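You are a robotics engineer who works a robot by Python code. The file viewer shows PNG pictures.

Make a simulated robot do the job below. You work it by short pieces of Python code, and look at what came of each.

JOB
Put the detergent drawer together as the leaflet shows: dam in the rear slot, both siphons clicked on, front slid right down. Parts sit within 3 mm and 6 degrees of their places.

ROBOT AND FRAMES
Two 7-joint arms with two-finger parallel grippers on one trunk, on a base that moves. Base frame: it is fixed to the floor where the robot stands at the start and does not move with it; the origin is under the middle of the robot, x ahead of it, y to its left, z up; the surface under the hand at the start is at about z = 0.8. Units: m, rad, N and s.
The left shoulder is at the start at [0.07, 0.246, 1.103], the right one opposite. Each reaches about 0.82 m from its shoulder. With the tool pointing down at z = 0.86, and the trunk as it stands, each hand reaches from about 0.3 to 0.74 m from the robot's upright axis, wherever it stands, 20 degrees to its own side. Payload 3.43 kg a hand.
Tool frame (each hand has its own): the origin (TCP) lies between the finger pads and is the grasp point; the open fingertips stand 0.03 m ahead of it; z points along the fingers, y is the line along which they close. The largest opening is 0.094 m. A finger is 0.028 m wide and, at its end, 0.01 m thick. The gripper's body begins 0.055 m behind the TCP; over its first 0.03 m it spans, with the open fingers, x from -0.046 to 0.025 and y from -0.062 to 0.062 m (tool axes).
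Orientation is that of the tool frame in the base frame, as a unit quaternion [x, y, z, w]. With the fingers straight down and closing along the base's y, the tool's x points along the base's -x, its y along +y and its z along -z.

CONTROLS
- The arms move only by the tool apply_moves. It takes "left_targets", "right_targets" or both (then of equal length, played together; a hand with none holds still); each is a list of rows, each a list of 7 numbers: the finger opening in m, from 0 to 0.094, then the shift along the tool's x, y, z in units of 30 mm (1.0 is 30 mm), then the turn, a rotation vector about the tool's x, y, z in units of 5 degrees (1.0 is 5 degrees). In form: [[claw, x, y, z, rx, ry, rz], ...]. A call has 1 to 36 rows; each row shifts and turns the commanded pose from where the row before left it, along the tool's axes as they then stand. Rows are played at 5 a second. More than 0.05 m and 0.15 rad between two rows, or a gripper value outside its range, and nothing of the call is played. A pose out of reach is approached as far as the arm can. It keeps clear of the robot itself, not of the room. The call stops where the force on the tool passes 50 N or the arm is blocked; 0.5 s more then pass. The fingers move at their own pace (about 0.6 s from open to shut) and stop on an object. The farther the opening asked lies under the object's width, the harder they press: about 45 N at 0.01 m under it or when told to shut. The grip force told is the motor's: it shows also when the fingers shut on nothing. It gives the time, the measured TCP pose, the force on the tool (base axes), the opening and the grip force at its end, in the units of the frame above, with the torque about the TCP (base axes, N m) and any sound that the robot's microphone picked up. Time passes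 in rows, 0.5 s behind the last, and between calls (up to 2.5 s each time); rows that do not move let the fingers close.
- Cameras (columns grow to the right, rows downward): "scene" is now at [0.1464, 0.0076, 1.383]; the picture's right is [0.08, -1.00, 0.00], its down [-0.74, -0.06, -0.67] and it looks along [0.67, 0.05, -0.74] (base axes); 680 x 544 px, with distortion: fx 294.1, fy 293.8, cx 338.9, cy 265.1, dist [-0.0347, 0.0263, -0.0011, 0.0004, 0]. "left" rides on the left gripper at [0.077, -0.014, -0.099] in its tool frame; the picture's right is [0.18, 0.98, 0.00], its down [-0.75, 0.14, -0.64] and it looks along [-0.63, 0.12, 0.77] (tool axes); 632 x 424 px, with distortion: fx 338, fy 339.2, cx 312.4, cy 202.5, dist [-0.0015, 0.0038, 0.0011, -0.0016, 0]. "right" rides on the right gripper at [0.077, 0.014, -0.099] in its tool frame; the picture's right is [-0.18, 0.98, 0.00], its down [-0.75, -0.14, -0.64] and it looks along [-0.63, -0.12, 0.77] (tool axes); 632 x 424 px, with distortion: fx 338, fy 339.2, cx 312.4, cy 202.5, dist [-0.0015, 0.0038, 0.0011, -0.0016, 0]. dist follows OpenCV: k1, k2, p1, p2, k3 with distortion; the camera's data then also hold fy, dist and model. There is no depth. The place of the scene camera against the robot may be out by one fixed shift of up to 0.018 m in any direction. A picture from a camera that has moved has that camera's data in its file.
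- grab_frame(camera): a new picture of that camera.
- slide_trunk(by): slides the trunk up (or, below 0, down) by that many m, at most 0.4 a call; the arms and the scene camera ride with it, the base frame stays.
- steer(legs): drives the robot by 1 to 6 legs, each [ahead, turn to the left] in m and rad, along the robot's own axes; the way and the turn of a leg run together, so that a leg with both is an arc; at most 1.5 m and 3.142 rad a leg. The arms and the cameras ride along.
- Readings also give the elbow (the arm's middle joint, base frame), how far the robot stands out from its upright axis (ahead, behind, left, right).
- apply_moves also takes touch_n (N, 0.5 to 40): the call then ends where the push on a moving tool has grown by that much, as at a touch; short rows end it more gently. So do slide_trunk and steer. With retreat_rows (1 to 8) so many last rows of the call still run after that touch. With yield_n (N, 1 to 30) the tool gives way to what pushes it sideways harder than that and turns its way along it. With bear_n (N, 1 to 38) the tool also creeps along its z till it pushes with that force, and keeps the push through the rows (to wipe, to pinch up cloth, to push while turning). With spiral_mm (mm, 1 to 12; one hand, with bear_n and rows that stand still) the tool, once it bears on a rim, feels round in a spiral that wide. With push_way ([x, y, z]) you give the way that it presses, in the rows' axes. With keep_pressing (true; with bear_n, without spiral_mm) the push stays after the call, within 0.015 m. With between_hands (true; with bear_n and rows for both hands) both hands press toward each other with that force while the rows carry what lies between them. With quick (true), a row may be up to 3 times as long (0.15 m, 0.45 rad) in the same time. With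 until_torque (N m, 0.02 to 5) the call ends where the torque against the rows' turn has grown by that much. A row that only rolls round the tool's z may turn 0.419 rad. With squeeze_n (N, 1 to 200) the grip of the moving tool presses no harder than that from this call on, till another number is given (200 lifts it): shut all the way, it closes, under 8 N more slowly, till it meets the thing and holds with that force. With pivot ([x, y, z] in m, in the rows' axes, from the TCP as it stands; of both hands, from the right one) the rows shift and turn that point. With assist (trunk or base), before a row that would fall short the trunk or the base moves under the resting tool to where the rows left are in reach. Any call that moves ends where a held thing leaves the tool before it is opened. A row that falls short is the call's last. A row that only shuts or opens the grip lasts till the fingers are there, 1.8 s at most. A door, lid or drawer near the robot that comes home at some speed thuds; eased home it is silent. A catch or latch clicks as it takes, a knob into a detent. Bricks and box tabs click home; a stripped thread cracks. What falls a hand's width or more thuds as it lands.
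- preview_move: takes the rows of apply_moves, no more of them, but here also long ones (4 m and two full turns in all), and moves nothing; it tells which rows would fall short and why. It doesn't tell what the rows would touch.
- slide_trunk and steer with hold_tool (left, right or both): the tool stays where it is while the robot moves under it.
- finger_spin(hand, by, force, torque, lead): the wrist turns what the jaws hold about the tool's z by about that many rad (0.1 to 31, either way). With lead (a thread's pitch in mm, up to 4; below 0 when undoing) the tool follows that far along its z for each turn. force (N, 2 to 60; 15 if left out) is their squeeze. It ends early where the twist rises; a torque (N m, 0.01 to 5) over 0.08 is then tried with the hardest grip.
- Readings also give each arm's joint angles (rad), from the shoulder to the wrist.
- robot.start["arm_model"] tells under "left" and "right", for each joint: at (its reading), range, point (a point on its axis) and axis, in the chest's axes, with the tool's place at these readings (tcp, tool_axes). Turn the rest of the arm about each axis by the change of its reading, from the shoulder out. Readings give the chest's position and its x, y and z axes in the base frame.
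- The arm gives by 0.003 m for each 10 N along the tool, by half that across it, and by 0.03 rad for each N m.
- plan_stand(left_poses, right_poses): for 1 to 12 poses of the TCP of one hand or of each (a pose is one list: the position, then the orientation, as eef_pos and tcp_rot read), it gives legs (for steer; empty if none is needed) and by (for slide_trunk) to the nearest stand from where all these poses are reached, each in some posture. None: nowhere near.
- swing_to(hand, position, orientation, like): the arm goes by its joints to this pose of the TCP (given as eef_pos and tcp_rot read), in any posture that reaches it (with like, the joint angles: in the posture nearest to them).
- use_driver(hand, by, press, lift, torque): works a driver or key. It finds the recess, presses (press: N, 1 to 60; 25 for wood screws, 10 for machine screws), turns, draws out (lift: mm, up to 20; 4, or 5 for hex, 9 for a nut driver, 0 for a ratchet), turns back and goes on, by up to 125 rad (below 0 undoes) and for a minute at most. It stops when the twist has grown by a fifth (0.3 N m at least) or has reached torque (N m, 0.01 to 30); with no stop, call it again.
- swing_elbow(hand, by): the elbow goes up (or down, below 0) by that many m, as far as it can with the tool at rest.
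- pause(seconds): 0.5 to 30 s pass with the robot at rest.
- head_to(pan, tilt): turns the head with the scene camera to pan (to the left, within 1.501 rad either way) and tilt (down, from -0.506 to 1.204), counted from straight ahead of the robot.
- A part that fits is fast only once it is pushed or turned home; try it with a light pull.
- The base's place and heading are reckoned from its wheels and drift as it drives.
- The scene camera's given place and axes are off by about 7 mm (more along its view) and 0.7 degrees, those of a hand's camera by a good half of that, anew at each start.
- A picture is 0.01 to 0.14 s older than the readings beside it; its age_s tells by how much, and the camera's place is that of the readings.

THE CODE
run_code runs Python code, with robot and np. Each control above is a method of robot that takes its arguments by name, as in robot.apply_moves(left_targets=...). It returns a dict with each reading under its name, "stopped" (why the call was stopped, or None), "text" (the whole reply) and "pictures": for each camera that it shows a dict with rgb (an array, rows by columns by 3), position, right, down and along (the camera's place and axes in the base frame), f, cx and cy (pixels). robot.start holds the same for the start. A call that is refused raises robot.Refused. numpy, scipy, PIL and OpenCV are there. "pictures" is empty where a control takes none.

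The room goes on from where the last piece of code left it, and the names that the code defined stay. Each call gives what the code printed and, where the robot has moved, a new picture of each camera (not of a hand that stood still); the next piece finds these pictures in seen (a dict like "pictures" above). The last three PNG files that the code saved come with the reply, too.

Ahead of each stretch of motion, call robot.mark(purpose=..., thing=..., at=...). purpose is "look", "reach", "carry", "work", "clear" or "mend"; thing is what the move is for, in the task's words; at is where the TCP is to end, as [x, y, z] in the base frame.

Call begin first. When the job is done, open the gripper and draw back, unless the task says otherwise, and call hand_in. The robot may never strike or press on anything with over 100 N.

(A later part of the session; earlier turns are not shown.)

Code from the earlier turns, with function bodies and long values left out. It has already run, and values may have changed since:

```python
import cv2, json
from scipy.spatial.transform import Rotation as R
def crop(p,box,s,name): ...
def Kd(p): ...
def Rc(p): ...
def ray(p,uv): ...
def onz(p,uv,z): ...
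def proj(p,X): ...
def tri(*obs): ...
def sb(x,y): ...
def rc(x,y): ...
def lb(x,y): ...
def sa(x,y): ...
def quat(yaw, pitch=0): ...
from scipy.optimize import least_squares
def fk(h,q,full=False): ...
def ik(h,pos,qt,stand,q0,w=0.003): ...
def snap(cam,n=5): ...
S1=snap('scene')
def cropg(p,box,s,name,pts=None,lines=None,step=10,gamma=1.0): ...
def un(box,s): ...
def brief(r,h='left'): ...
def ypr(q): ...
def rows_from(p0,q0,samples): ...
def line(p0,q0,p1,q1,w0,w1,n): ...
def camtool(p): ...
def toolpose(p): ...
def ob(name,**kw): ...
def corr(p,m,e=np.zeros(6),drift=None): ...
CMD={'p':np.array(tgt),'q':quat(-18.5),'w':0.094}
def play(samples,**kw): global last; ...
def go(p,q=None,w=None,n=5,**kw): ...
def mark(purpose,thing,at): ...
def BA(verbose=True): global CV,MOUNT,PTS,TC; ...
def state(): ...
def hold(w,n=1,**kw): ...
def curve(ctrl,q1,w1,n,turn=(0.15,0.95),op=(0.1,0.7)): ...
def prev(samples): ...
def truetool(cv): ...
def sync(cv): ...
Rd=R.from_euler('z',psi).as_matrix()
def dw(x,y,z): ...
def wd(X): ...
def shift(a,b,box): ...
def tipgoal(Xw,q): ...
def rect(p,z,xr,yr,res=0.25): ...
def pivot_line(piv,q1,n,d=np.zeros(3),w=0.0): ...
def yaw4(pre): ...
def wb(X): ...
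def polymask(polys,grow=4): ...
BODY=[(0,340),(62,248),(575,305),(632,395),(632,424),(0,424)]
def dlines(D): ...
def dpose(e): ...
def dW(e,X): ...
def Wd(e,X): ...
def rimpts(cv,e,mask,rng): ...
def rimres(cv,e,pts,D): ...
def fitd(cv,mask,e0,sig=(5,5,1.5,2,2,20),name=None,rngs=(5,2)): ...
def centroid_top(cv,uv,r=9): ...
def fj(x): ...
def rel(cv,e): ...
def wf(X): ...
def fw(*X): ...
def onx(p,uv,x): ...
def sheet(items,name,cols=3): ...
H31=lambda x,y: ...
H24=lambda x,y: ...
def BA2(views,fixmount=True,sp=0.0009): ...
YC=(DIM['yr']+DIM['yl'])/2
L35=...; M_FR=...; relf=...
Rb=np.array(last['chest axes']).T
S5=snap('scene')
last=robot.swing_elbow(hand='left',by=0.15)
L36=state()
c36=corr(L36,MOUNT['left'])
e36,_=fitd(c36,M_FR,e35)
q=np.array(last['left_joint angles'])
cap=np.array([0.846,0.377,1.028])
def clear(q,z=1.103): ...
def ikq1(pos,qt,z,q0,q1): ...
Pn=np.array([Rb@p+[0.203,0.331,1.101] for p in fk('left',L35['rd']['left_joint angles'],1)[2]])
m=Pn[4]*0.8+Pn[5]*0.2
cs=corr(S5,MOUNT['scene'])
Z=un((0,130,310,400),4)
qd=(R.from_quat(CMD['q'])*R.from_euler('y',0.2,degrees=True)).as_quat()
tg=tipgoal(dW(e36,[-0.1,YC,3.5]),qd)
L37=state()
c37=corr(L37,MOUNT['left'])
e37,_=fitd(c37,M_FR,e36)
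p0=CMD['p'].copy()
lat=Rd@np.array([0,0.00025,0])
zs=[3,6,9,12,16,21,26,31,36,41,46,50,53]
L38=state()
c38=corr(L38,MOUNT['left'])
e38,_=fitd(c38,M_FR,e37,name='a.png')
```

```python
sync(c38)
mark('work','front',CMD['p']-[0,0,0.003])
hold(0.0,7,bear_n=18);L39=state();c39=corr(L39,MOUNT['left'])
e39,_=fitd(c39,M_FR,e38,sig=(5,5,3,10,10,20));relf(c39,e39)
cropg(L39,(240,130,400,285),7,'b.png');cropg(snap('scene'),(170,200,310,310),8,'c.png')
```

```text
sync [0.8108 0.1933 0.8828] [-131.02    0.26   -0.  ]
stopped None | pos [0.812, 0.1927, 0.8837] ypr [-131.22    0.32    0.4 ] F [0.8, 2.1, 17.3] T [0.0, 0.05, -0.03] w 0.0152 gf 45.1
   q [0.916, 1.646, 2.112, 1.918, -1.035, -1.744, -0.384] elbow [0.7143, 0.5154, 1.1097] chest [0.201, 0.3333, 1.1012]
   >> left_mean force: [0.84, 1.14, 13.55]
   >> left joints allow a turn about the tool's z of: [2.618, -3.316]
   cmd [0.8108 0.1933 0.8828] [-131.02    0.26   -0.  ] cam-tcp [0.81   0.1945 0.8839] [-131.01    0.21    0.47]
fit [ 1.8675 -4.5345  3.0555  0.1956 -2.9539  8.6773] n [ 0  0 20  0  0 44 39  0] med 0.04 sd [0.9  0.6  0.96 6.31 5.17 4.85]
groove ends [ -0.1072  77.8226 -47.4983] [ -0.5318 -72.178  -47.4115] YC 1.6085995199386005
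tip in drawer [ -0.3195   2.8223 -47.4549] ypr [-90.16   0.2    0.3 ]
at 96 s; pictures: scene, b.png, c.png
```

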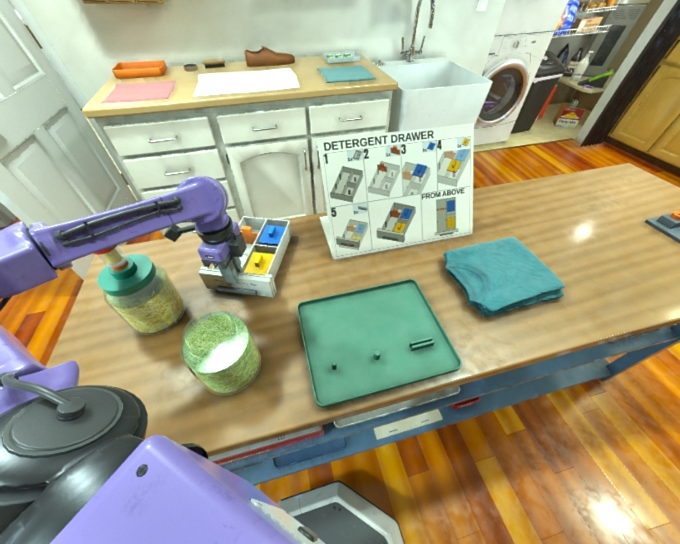

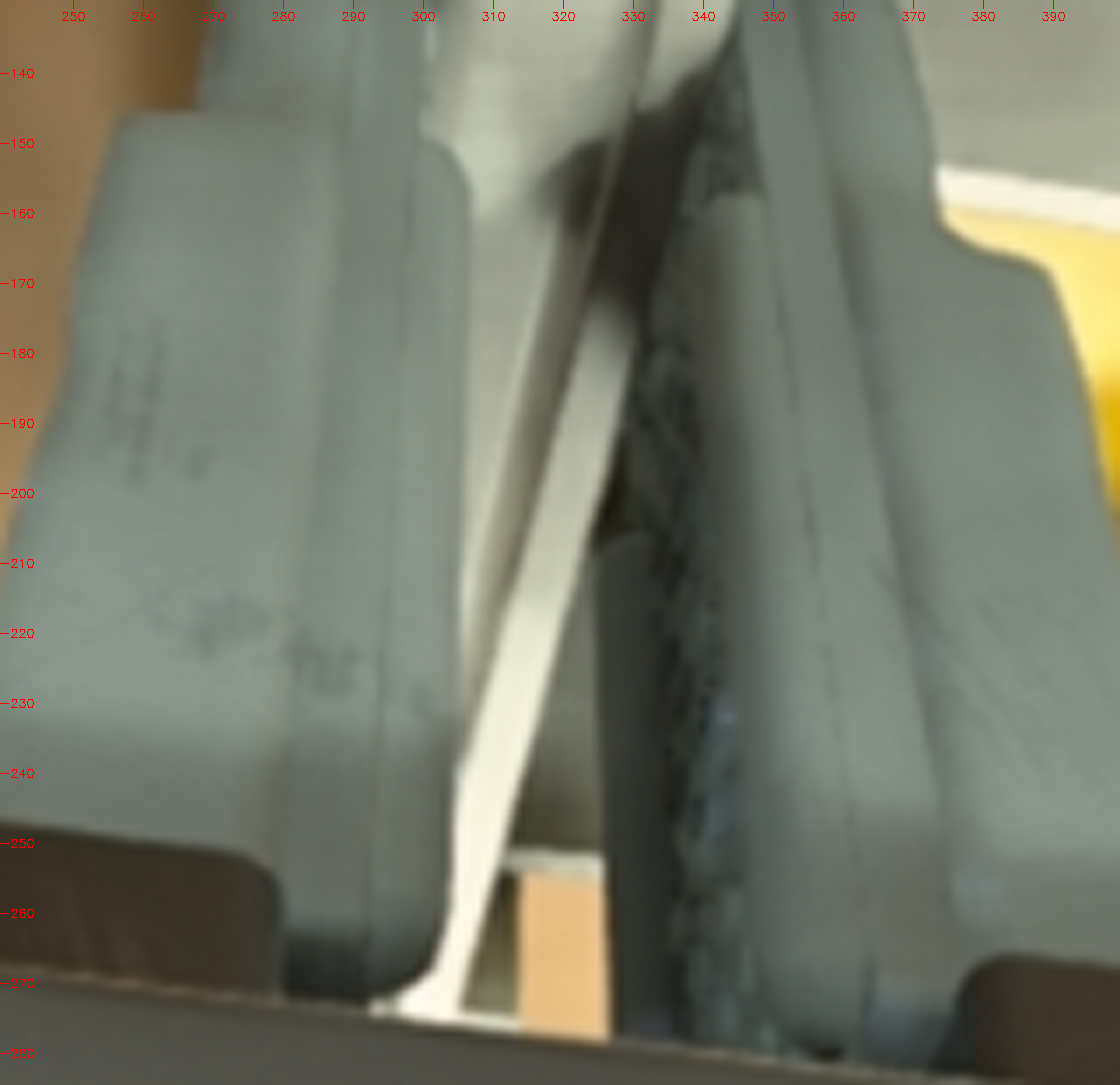

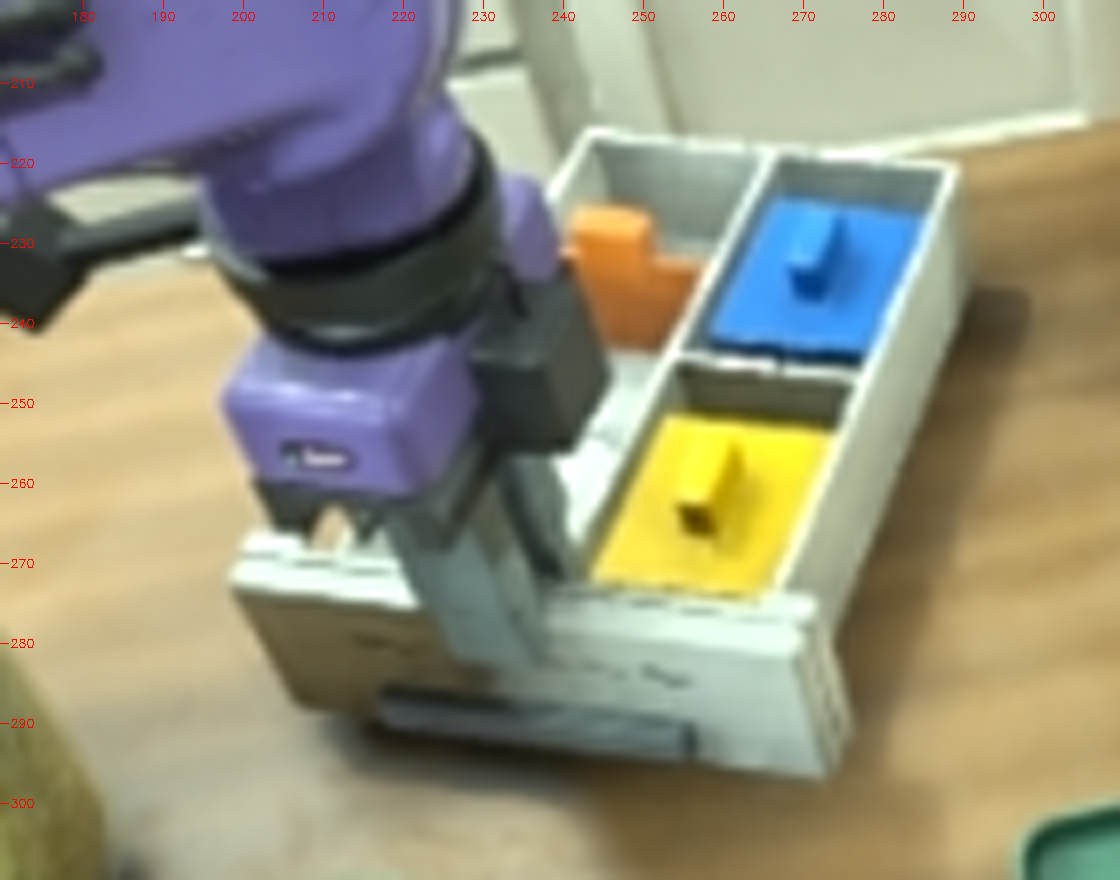

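```python
mark('work','front',CMD['p']-[0,0,0.001])
hold(0.0,5,bear_n=28);L40=state();c40=corr(L40,MOUNT['left'])
e40,_=fitd(c40,M_FR,e39,sig=(5,5,3,10,10,20));relf(c40,e40)
print('drawer in picture',shift(L38,L40,(400,20,630,280)),'panel in picture',shift(L38,L40,(303,235,314,276)))
```

```text
stopped None | pos [0.8111, 0.1945, 0.8833] ypr [-130.97    0.23    0.61] F [1.9, 2.0, 26.9] T [0.0, 0.12, -0.03] w 0.0152 gf 45.4
   q [0.918, 1.646, 2.108, 1.918, -1.04, -1.737, -0.387] elbow [0.7143, 0.5154, 1.1097] chest [0.1997, 0.3327, 1.1016]
   >> left_mean force: [1.68, 2.1, 23.67]
   >> left joints allow a turn about the tool's z of: [2.618, -3.316]
   cmd [0.8108 0.1933 0.8828] [-131.02    0.26   -0.  ] cam-tcp [0.8093 0.1921 0.8838] [-130.99    0.27    0.61]
fit [ 2.8856 -6.5306  3.0809  2.568  -2.6902  9.8738] n [ 0  0 20  0  0 44 39  0] med 0.048 sd [0.91 0.6  0.96 6.32 5.13 4.82]
groove ends [  0.1976  77.6601 -47.7847] [ -0.3559 -72.3398 -47.5083] YC 1.6085995199386005
tip in drawer [ -0.0791   2.6602 -47.6465] ypr [-90.21   0.12   0.46]
drawer in picture [-0.5912 -1.2872] panel in picture [ 0.0024 -0.0276]
at 98 s; pictures: scene
```

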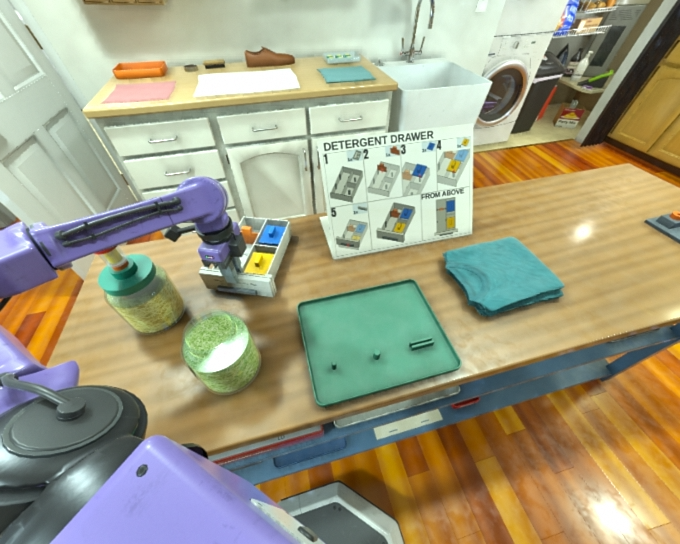

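```python
sync(c38);CMD['p']=CMD['p']-[0,0,0.011]
mark('clear','front',[0.70,0.13,1.04])
F0=last['left_force'][2]
go(CMD['p']+[0,0,0.0075],None,0.0,2)
F1=last['left_force'][2];k=(F0-F1)/7.5;rest=float(np.clip((F1-1.5)/k,0,7))/1e3;print(k,rest)
p=CMD['p']+[0,0,rest]
play([(p,CMD['q'],0.0),(p,CMD['q'],0.045)]);L41=state();c41=corr(L41,MOUNT['left'])
cropg(L41,(240,130,400,285),7,'b.png')
```

```text
sync [0.8108 0.1933 0.8828] [-131.02    0.26   -0.  ]
stopped None | pos [0.8111, 0.1944, 0.8833] ypr [-130.97    0.17    0.46] F [-0.2, 1.7, 11.7] T [-0.14, -0.01, -0.03] w 0.0152 gf 45.0
   q [0.925, 1.649, 2.105, 1.923, -1.035, -1.742, -0.382] elbow [0.713, 0.5135, 1.1092] chest [0.2012, 0.333, 1.1017]
   >> left joints allow a turn about the tool's z of: [2.618, -3.316]
2.0266666666666664 0.005032894736842105
stopped None | pos [0.8117, 0.1931, 0.8824] ypr [-130.97    0.15   -0.06] F [0.1, 0.6, 0.1] T [-0.02, -0.04, 0.01] w 0.045 gf 0.1
   q [0.929, 1.648, 2.103, 1.922, -1.028, -1.751, -0.379] elbow [0.7143, 0.5134, 1.1121] chest [0.2033, 0.3317, 1.1014]
   >> left joints allow a turn about the tool's z of: [2.618, -3.316]
   cmd [0.8108 0.1933 0.8844] [-131.02    0.26   -0.  ] cam-tcp [0.8116 0.1939 0.8829] [-131.06    0.13   -0.02]
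at 99 s; pictures: scene, left, b.png
```

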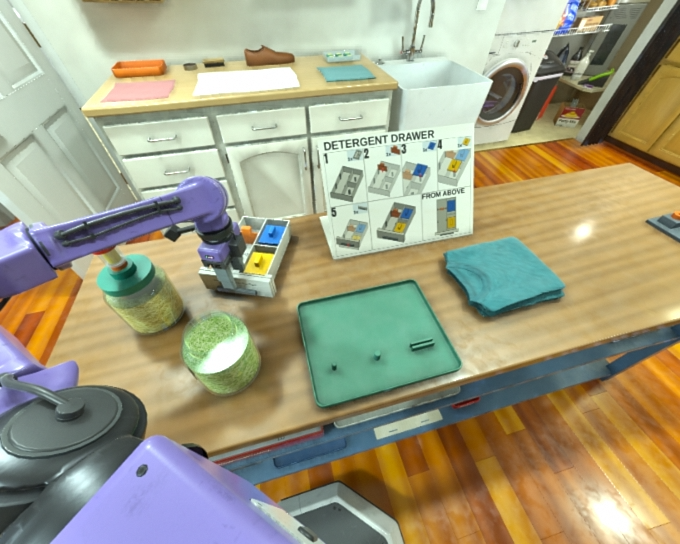

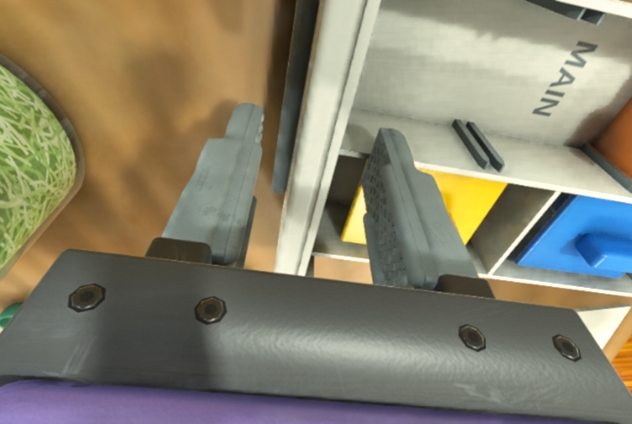

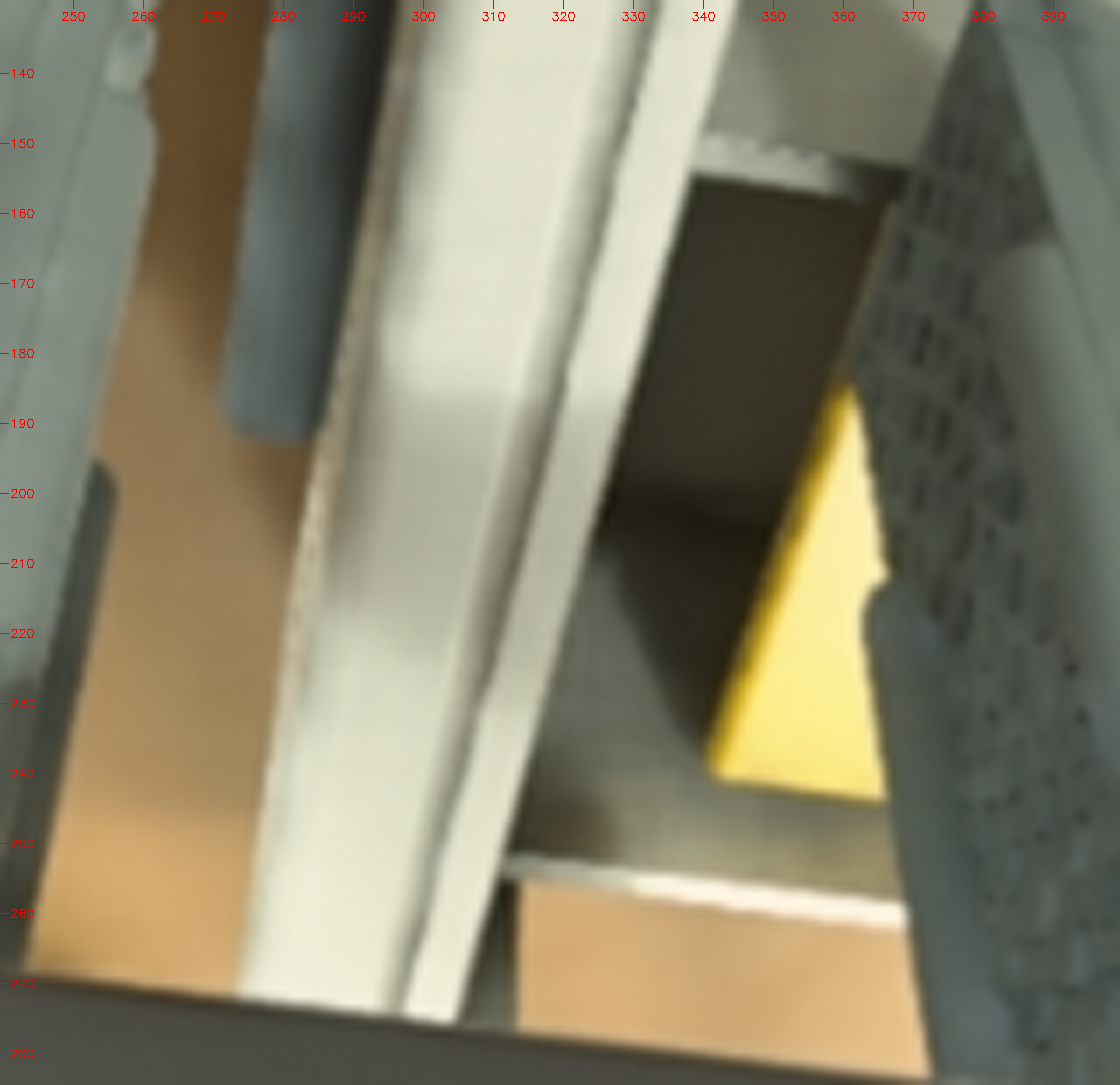

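```python
p=CMD['p'].copy();tg=np.array([0.715,0.115,1.02])
sm=curve([p+[0,0,0.03],p+[0,0,0.11],tg],quat(-62),0.06,14,turn=(0.18,1.0),op=(0.1,0.6));t=prev(sm)
if 'every row is in reach' in t:
    mark('clear','front',tg)
    play(sm);L42=state();c42=corr(L42,MOUNT['left']);S6=snap('scene')
    cropg(L42,(350,20,632,300),4,'a.png');cropg(S6,(70,200,320,400),5,'b.png')
```

```text
max step 0.020484880785597157 0.138344312509403
every row is in reach
stopped None | pos [0.7175, 0.1129, 1.0175] ypr [-62.01  -0.1    0.06] F [-0.1, -0.4, 0.4] T [-0.02, -0.01, 0.0] w 0.06 gf 0.0
   q [1.433, 1.332, 2.032, 1.984, -0.553, -2.407, 1.574] elbow [0.7402, 0.4275, 1.1006] chest [0.2037, 0.3315, 1.1016]
   >> left joints allow a turn about the tool's z of: [4.887, -1.571]
   cmd [0.715 0.115 1.02 ] [-62.   0.   0.] cam-tcp [0.7163 0.1118 1.0171] [-61.98  -0.09   0.07]
at 103 s; pictures: scene, left, a.png, b.png
```

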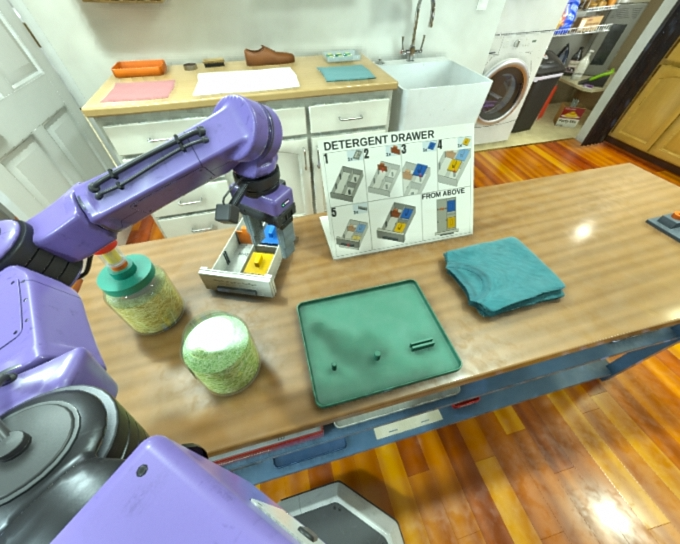

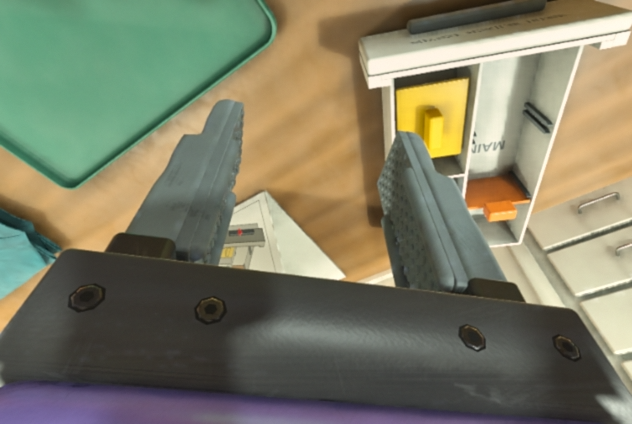

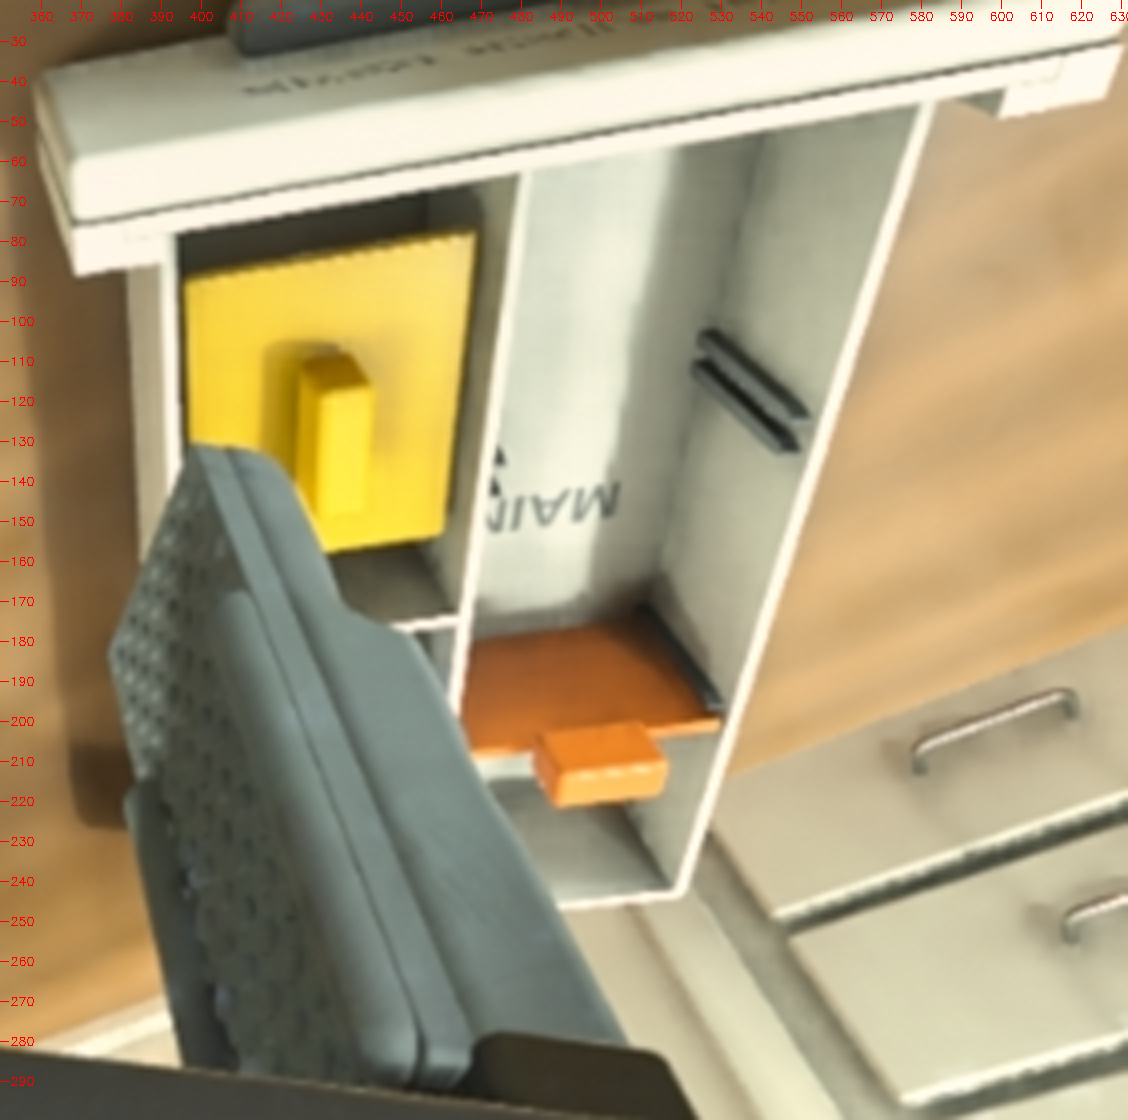

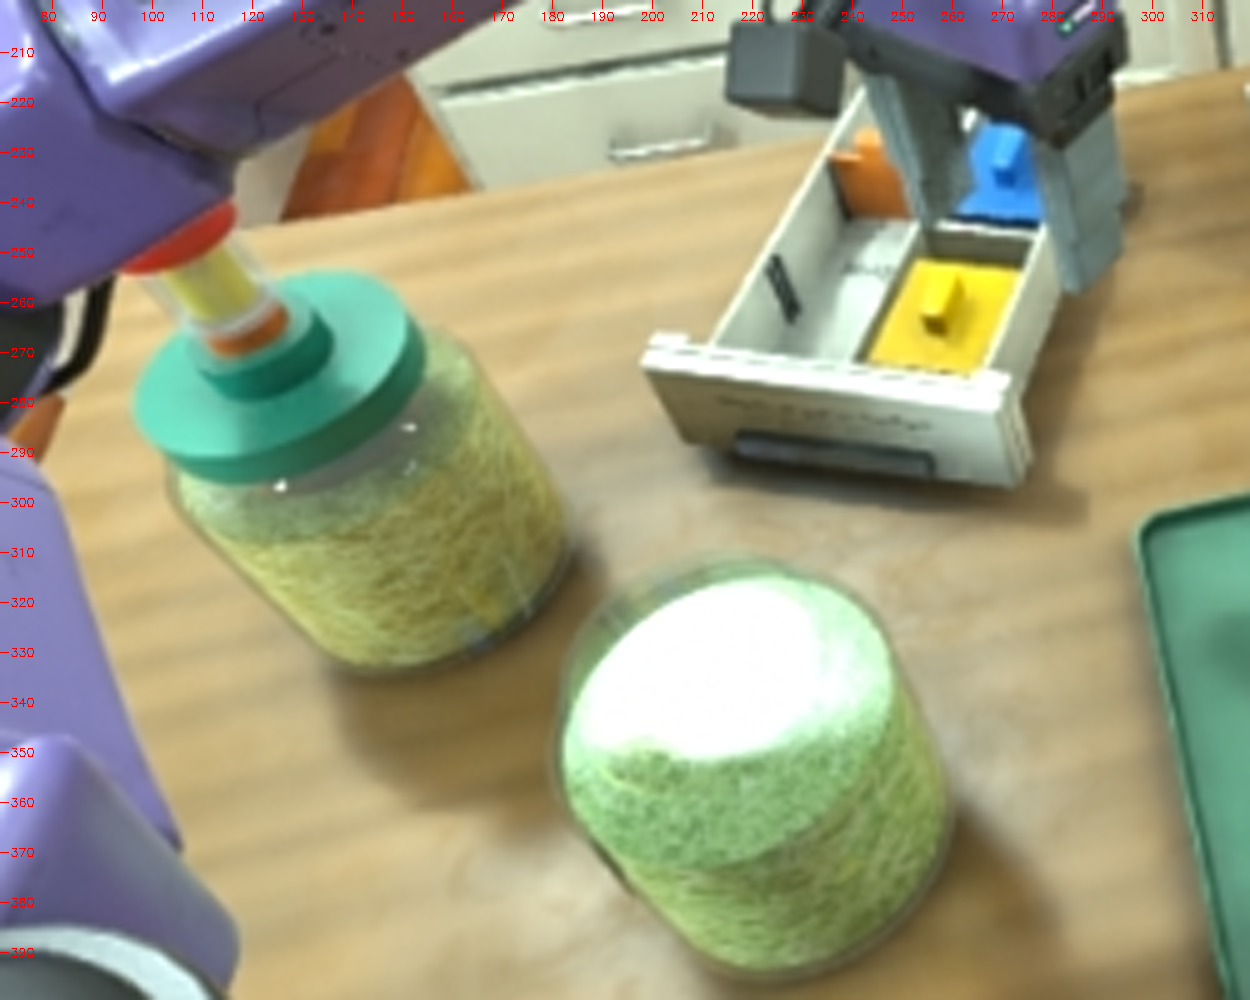

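```python
A42=un((350,20,632,300),4)
M42=polymask([BODY,[(395,129),(422,133),(437,170),(455,178),(500,280),(525,300),(385,290),(376,180)],[(355,0),(632,0),(632,52),(367,92)]])
e42,_=fitd(c42,M42,e38*[1,1,1,0,0,1])
def inD(cv,e,uv,z):
    M,t=dpose(e);o,v=ray(cv,uv);o=(o-t)@M*1e3;v=v@M;return (o+v*(z-o[2])/v[2]).round(1)
print('front corners',[inD(c42,e42,A42(*a),15.1) for a in ((74,277),(1106,97),(1001,119),(72,226),(1120,43))])
print('yellow',[inD(c42,e42,A42(*a),-6.5) for a in ((185,283),(476,232),(443,535))])
print('dam shoulder',[inD(c42,e42,A42(*a),-2) for a in ((470,752),(718,724))])
hsv=cv2.cvtColor(L36['rgb'],cv2.COLOR_RGB2HSV);m=((hsv[...,0]>98)&(hsv[...,0]<115)&(hsv[...,1]>110)&(hsv[...,2]>90)).astype(np.uint8)
cn=max(cv2.findContours(m,0,1)[0],key=len)[:,0,:]
print('blue',cv2.minAreaRect(np.array([inD(c36,e36,uv,-6.8)[:2] for uv in cn],np.float32)))
print('jar',shift(S1,S6,(100,256,185,335)),'green',shift(S1,S6,(190,372,262,400)),'tray',shift(S1,S6,(300,380,400,412)),'leaflet',shift(S1,S6,(365,125,480,250)),'shirt',shift(S1,S6,(440,240,545,320)))
```

```text
fit [ 4.6302 -3.4267  0.5489 -0.2237 -0.1642  8.722 ] n [ 0  0  0  0  8  9 33 65] med 0.049 sd [0.76 0.27 0.49 1.94 1.96 1.78]
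front corners [array([  5.8, -87.3,  15.1]), array([ 5.5, 90.1, 15.1]), array([ 6.1, 73.7, 15.1]), array([ -3.8, -87. ,  15.1]), array([-3.4, 88.8, 15.1])]
yellow [array([ 20.2, -63. ,  -6.5]), array([19.9, -5.6, -6.5]), array([91.6, -5. , -6.5])]
dam shoulder [array([157.9,   6.9,  -2. ]), array([159.2,  68.6,  -2. ])]
blue ((165.8000030517578, -33.349998474121094), (74.39999389648438, 57.10000228881836), -0.0)
Traceback (most recent call last):
  File "code64", line 13, in <module>
    print('jar',shift(S1,S6,(100,256,185,335)),'green',shift(S1,S6,(190,372,262,400)),'tray',shift(S1,S6,(300,380,400,412)),'leaflet',shift(S1,S6,(365,125,480,250)),'shirt',shift(S1,S6,(440,240,545,320)))
                                                                                             ~~~~~^^^^^^^^^^^^^^^^^^^^^^^^^
  File "code22", line 5, in shift
    return cv2.findTransformECC(f(a),f(b),np.eye(2,3,dtype=np.float32),cv2.MOTION_TRANSLATION)[1][:,2]
           ~~~~~~~~~~~~~~~~~~~~^^^^^^^^^^^^^^^^^^^^^^^^^^^^^^^^^^^^^^^^^^^^^^^^^^^^^^^^^^^^^^^
cv2.error: OpenCV(4.12.0) /io/opencv/modules/video/src/ecc.cpp:589: error: (-7:Iterations do not converge) The algorithm stopped before its convergence. The correlation is going to be minimized. Images may be uncorrelated or non-overlapped in function 'findTransformECC'
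at 103 s; pictures: none, as the robot has not moved
```

```python
for k,(x0,y0,x1,y1) in {'jar':(100,256,185,335),'shaker':(103,252,130,275),'green':(190,372,262,400),'tray':(300,380,400,412),'leaflet':(365,125,480,250),'shirt':(440,240,540,320)}.items():
    r_=cv2.matchTemplate(S6['rgb'][y0-8:y1+8,x0-8:x1+8],S1['rgb'][y0:y1,x0:x1],cv2.TM_CCOEFF_NORMED);_,v,_,l=cv2.minMaxLoc(r_);print(k,np.array(l)-8,round(v,2))
```

```text
jar [0 0] 0.98
shaker [0 0] 0.99
green [0 0] 0.93
tray [-5  1] 0.69
leaflet [0 0] 0.97
shirt [0 0] 1.0
at 103 s; pictures: none, as the robot has not moved
```

Request:
hand_in()

```text
Handed in.
```

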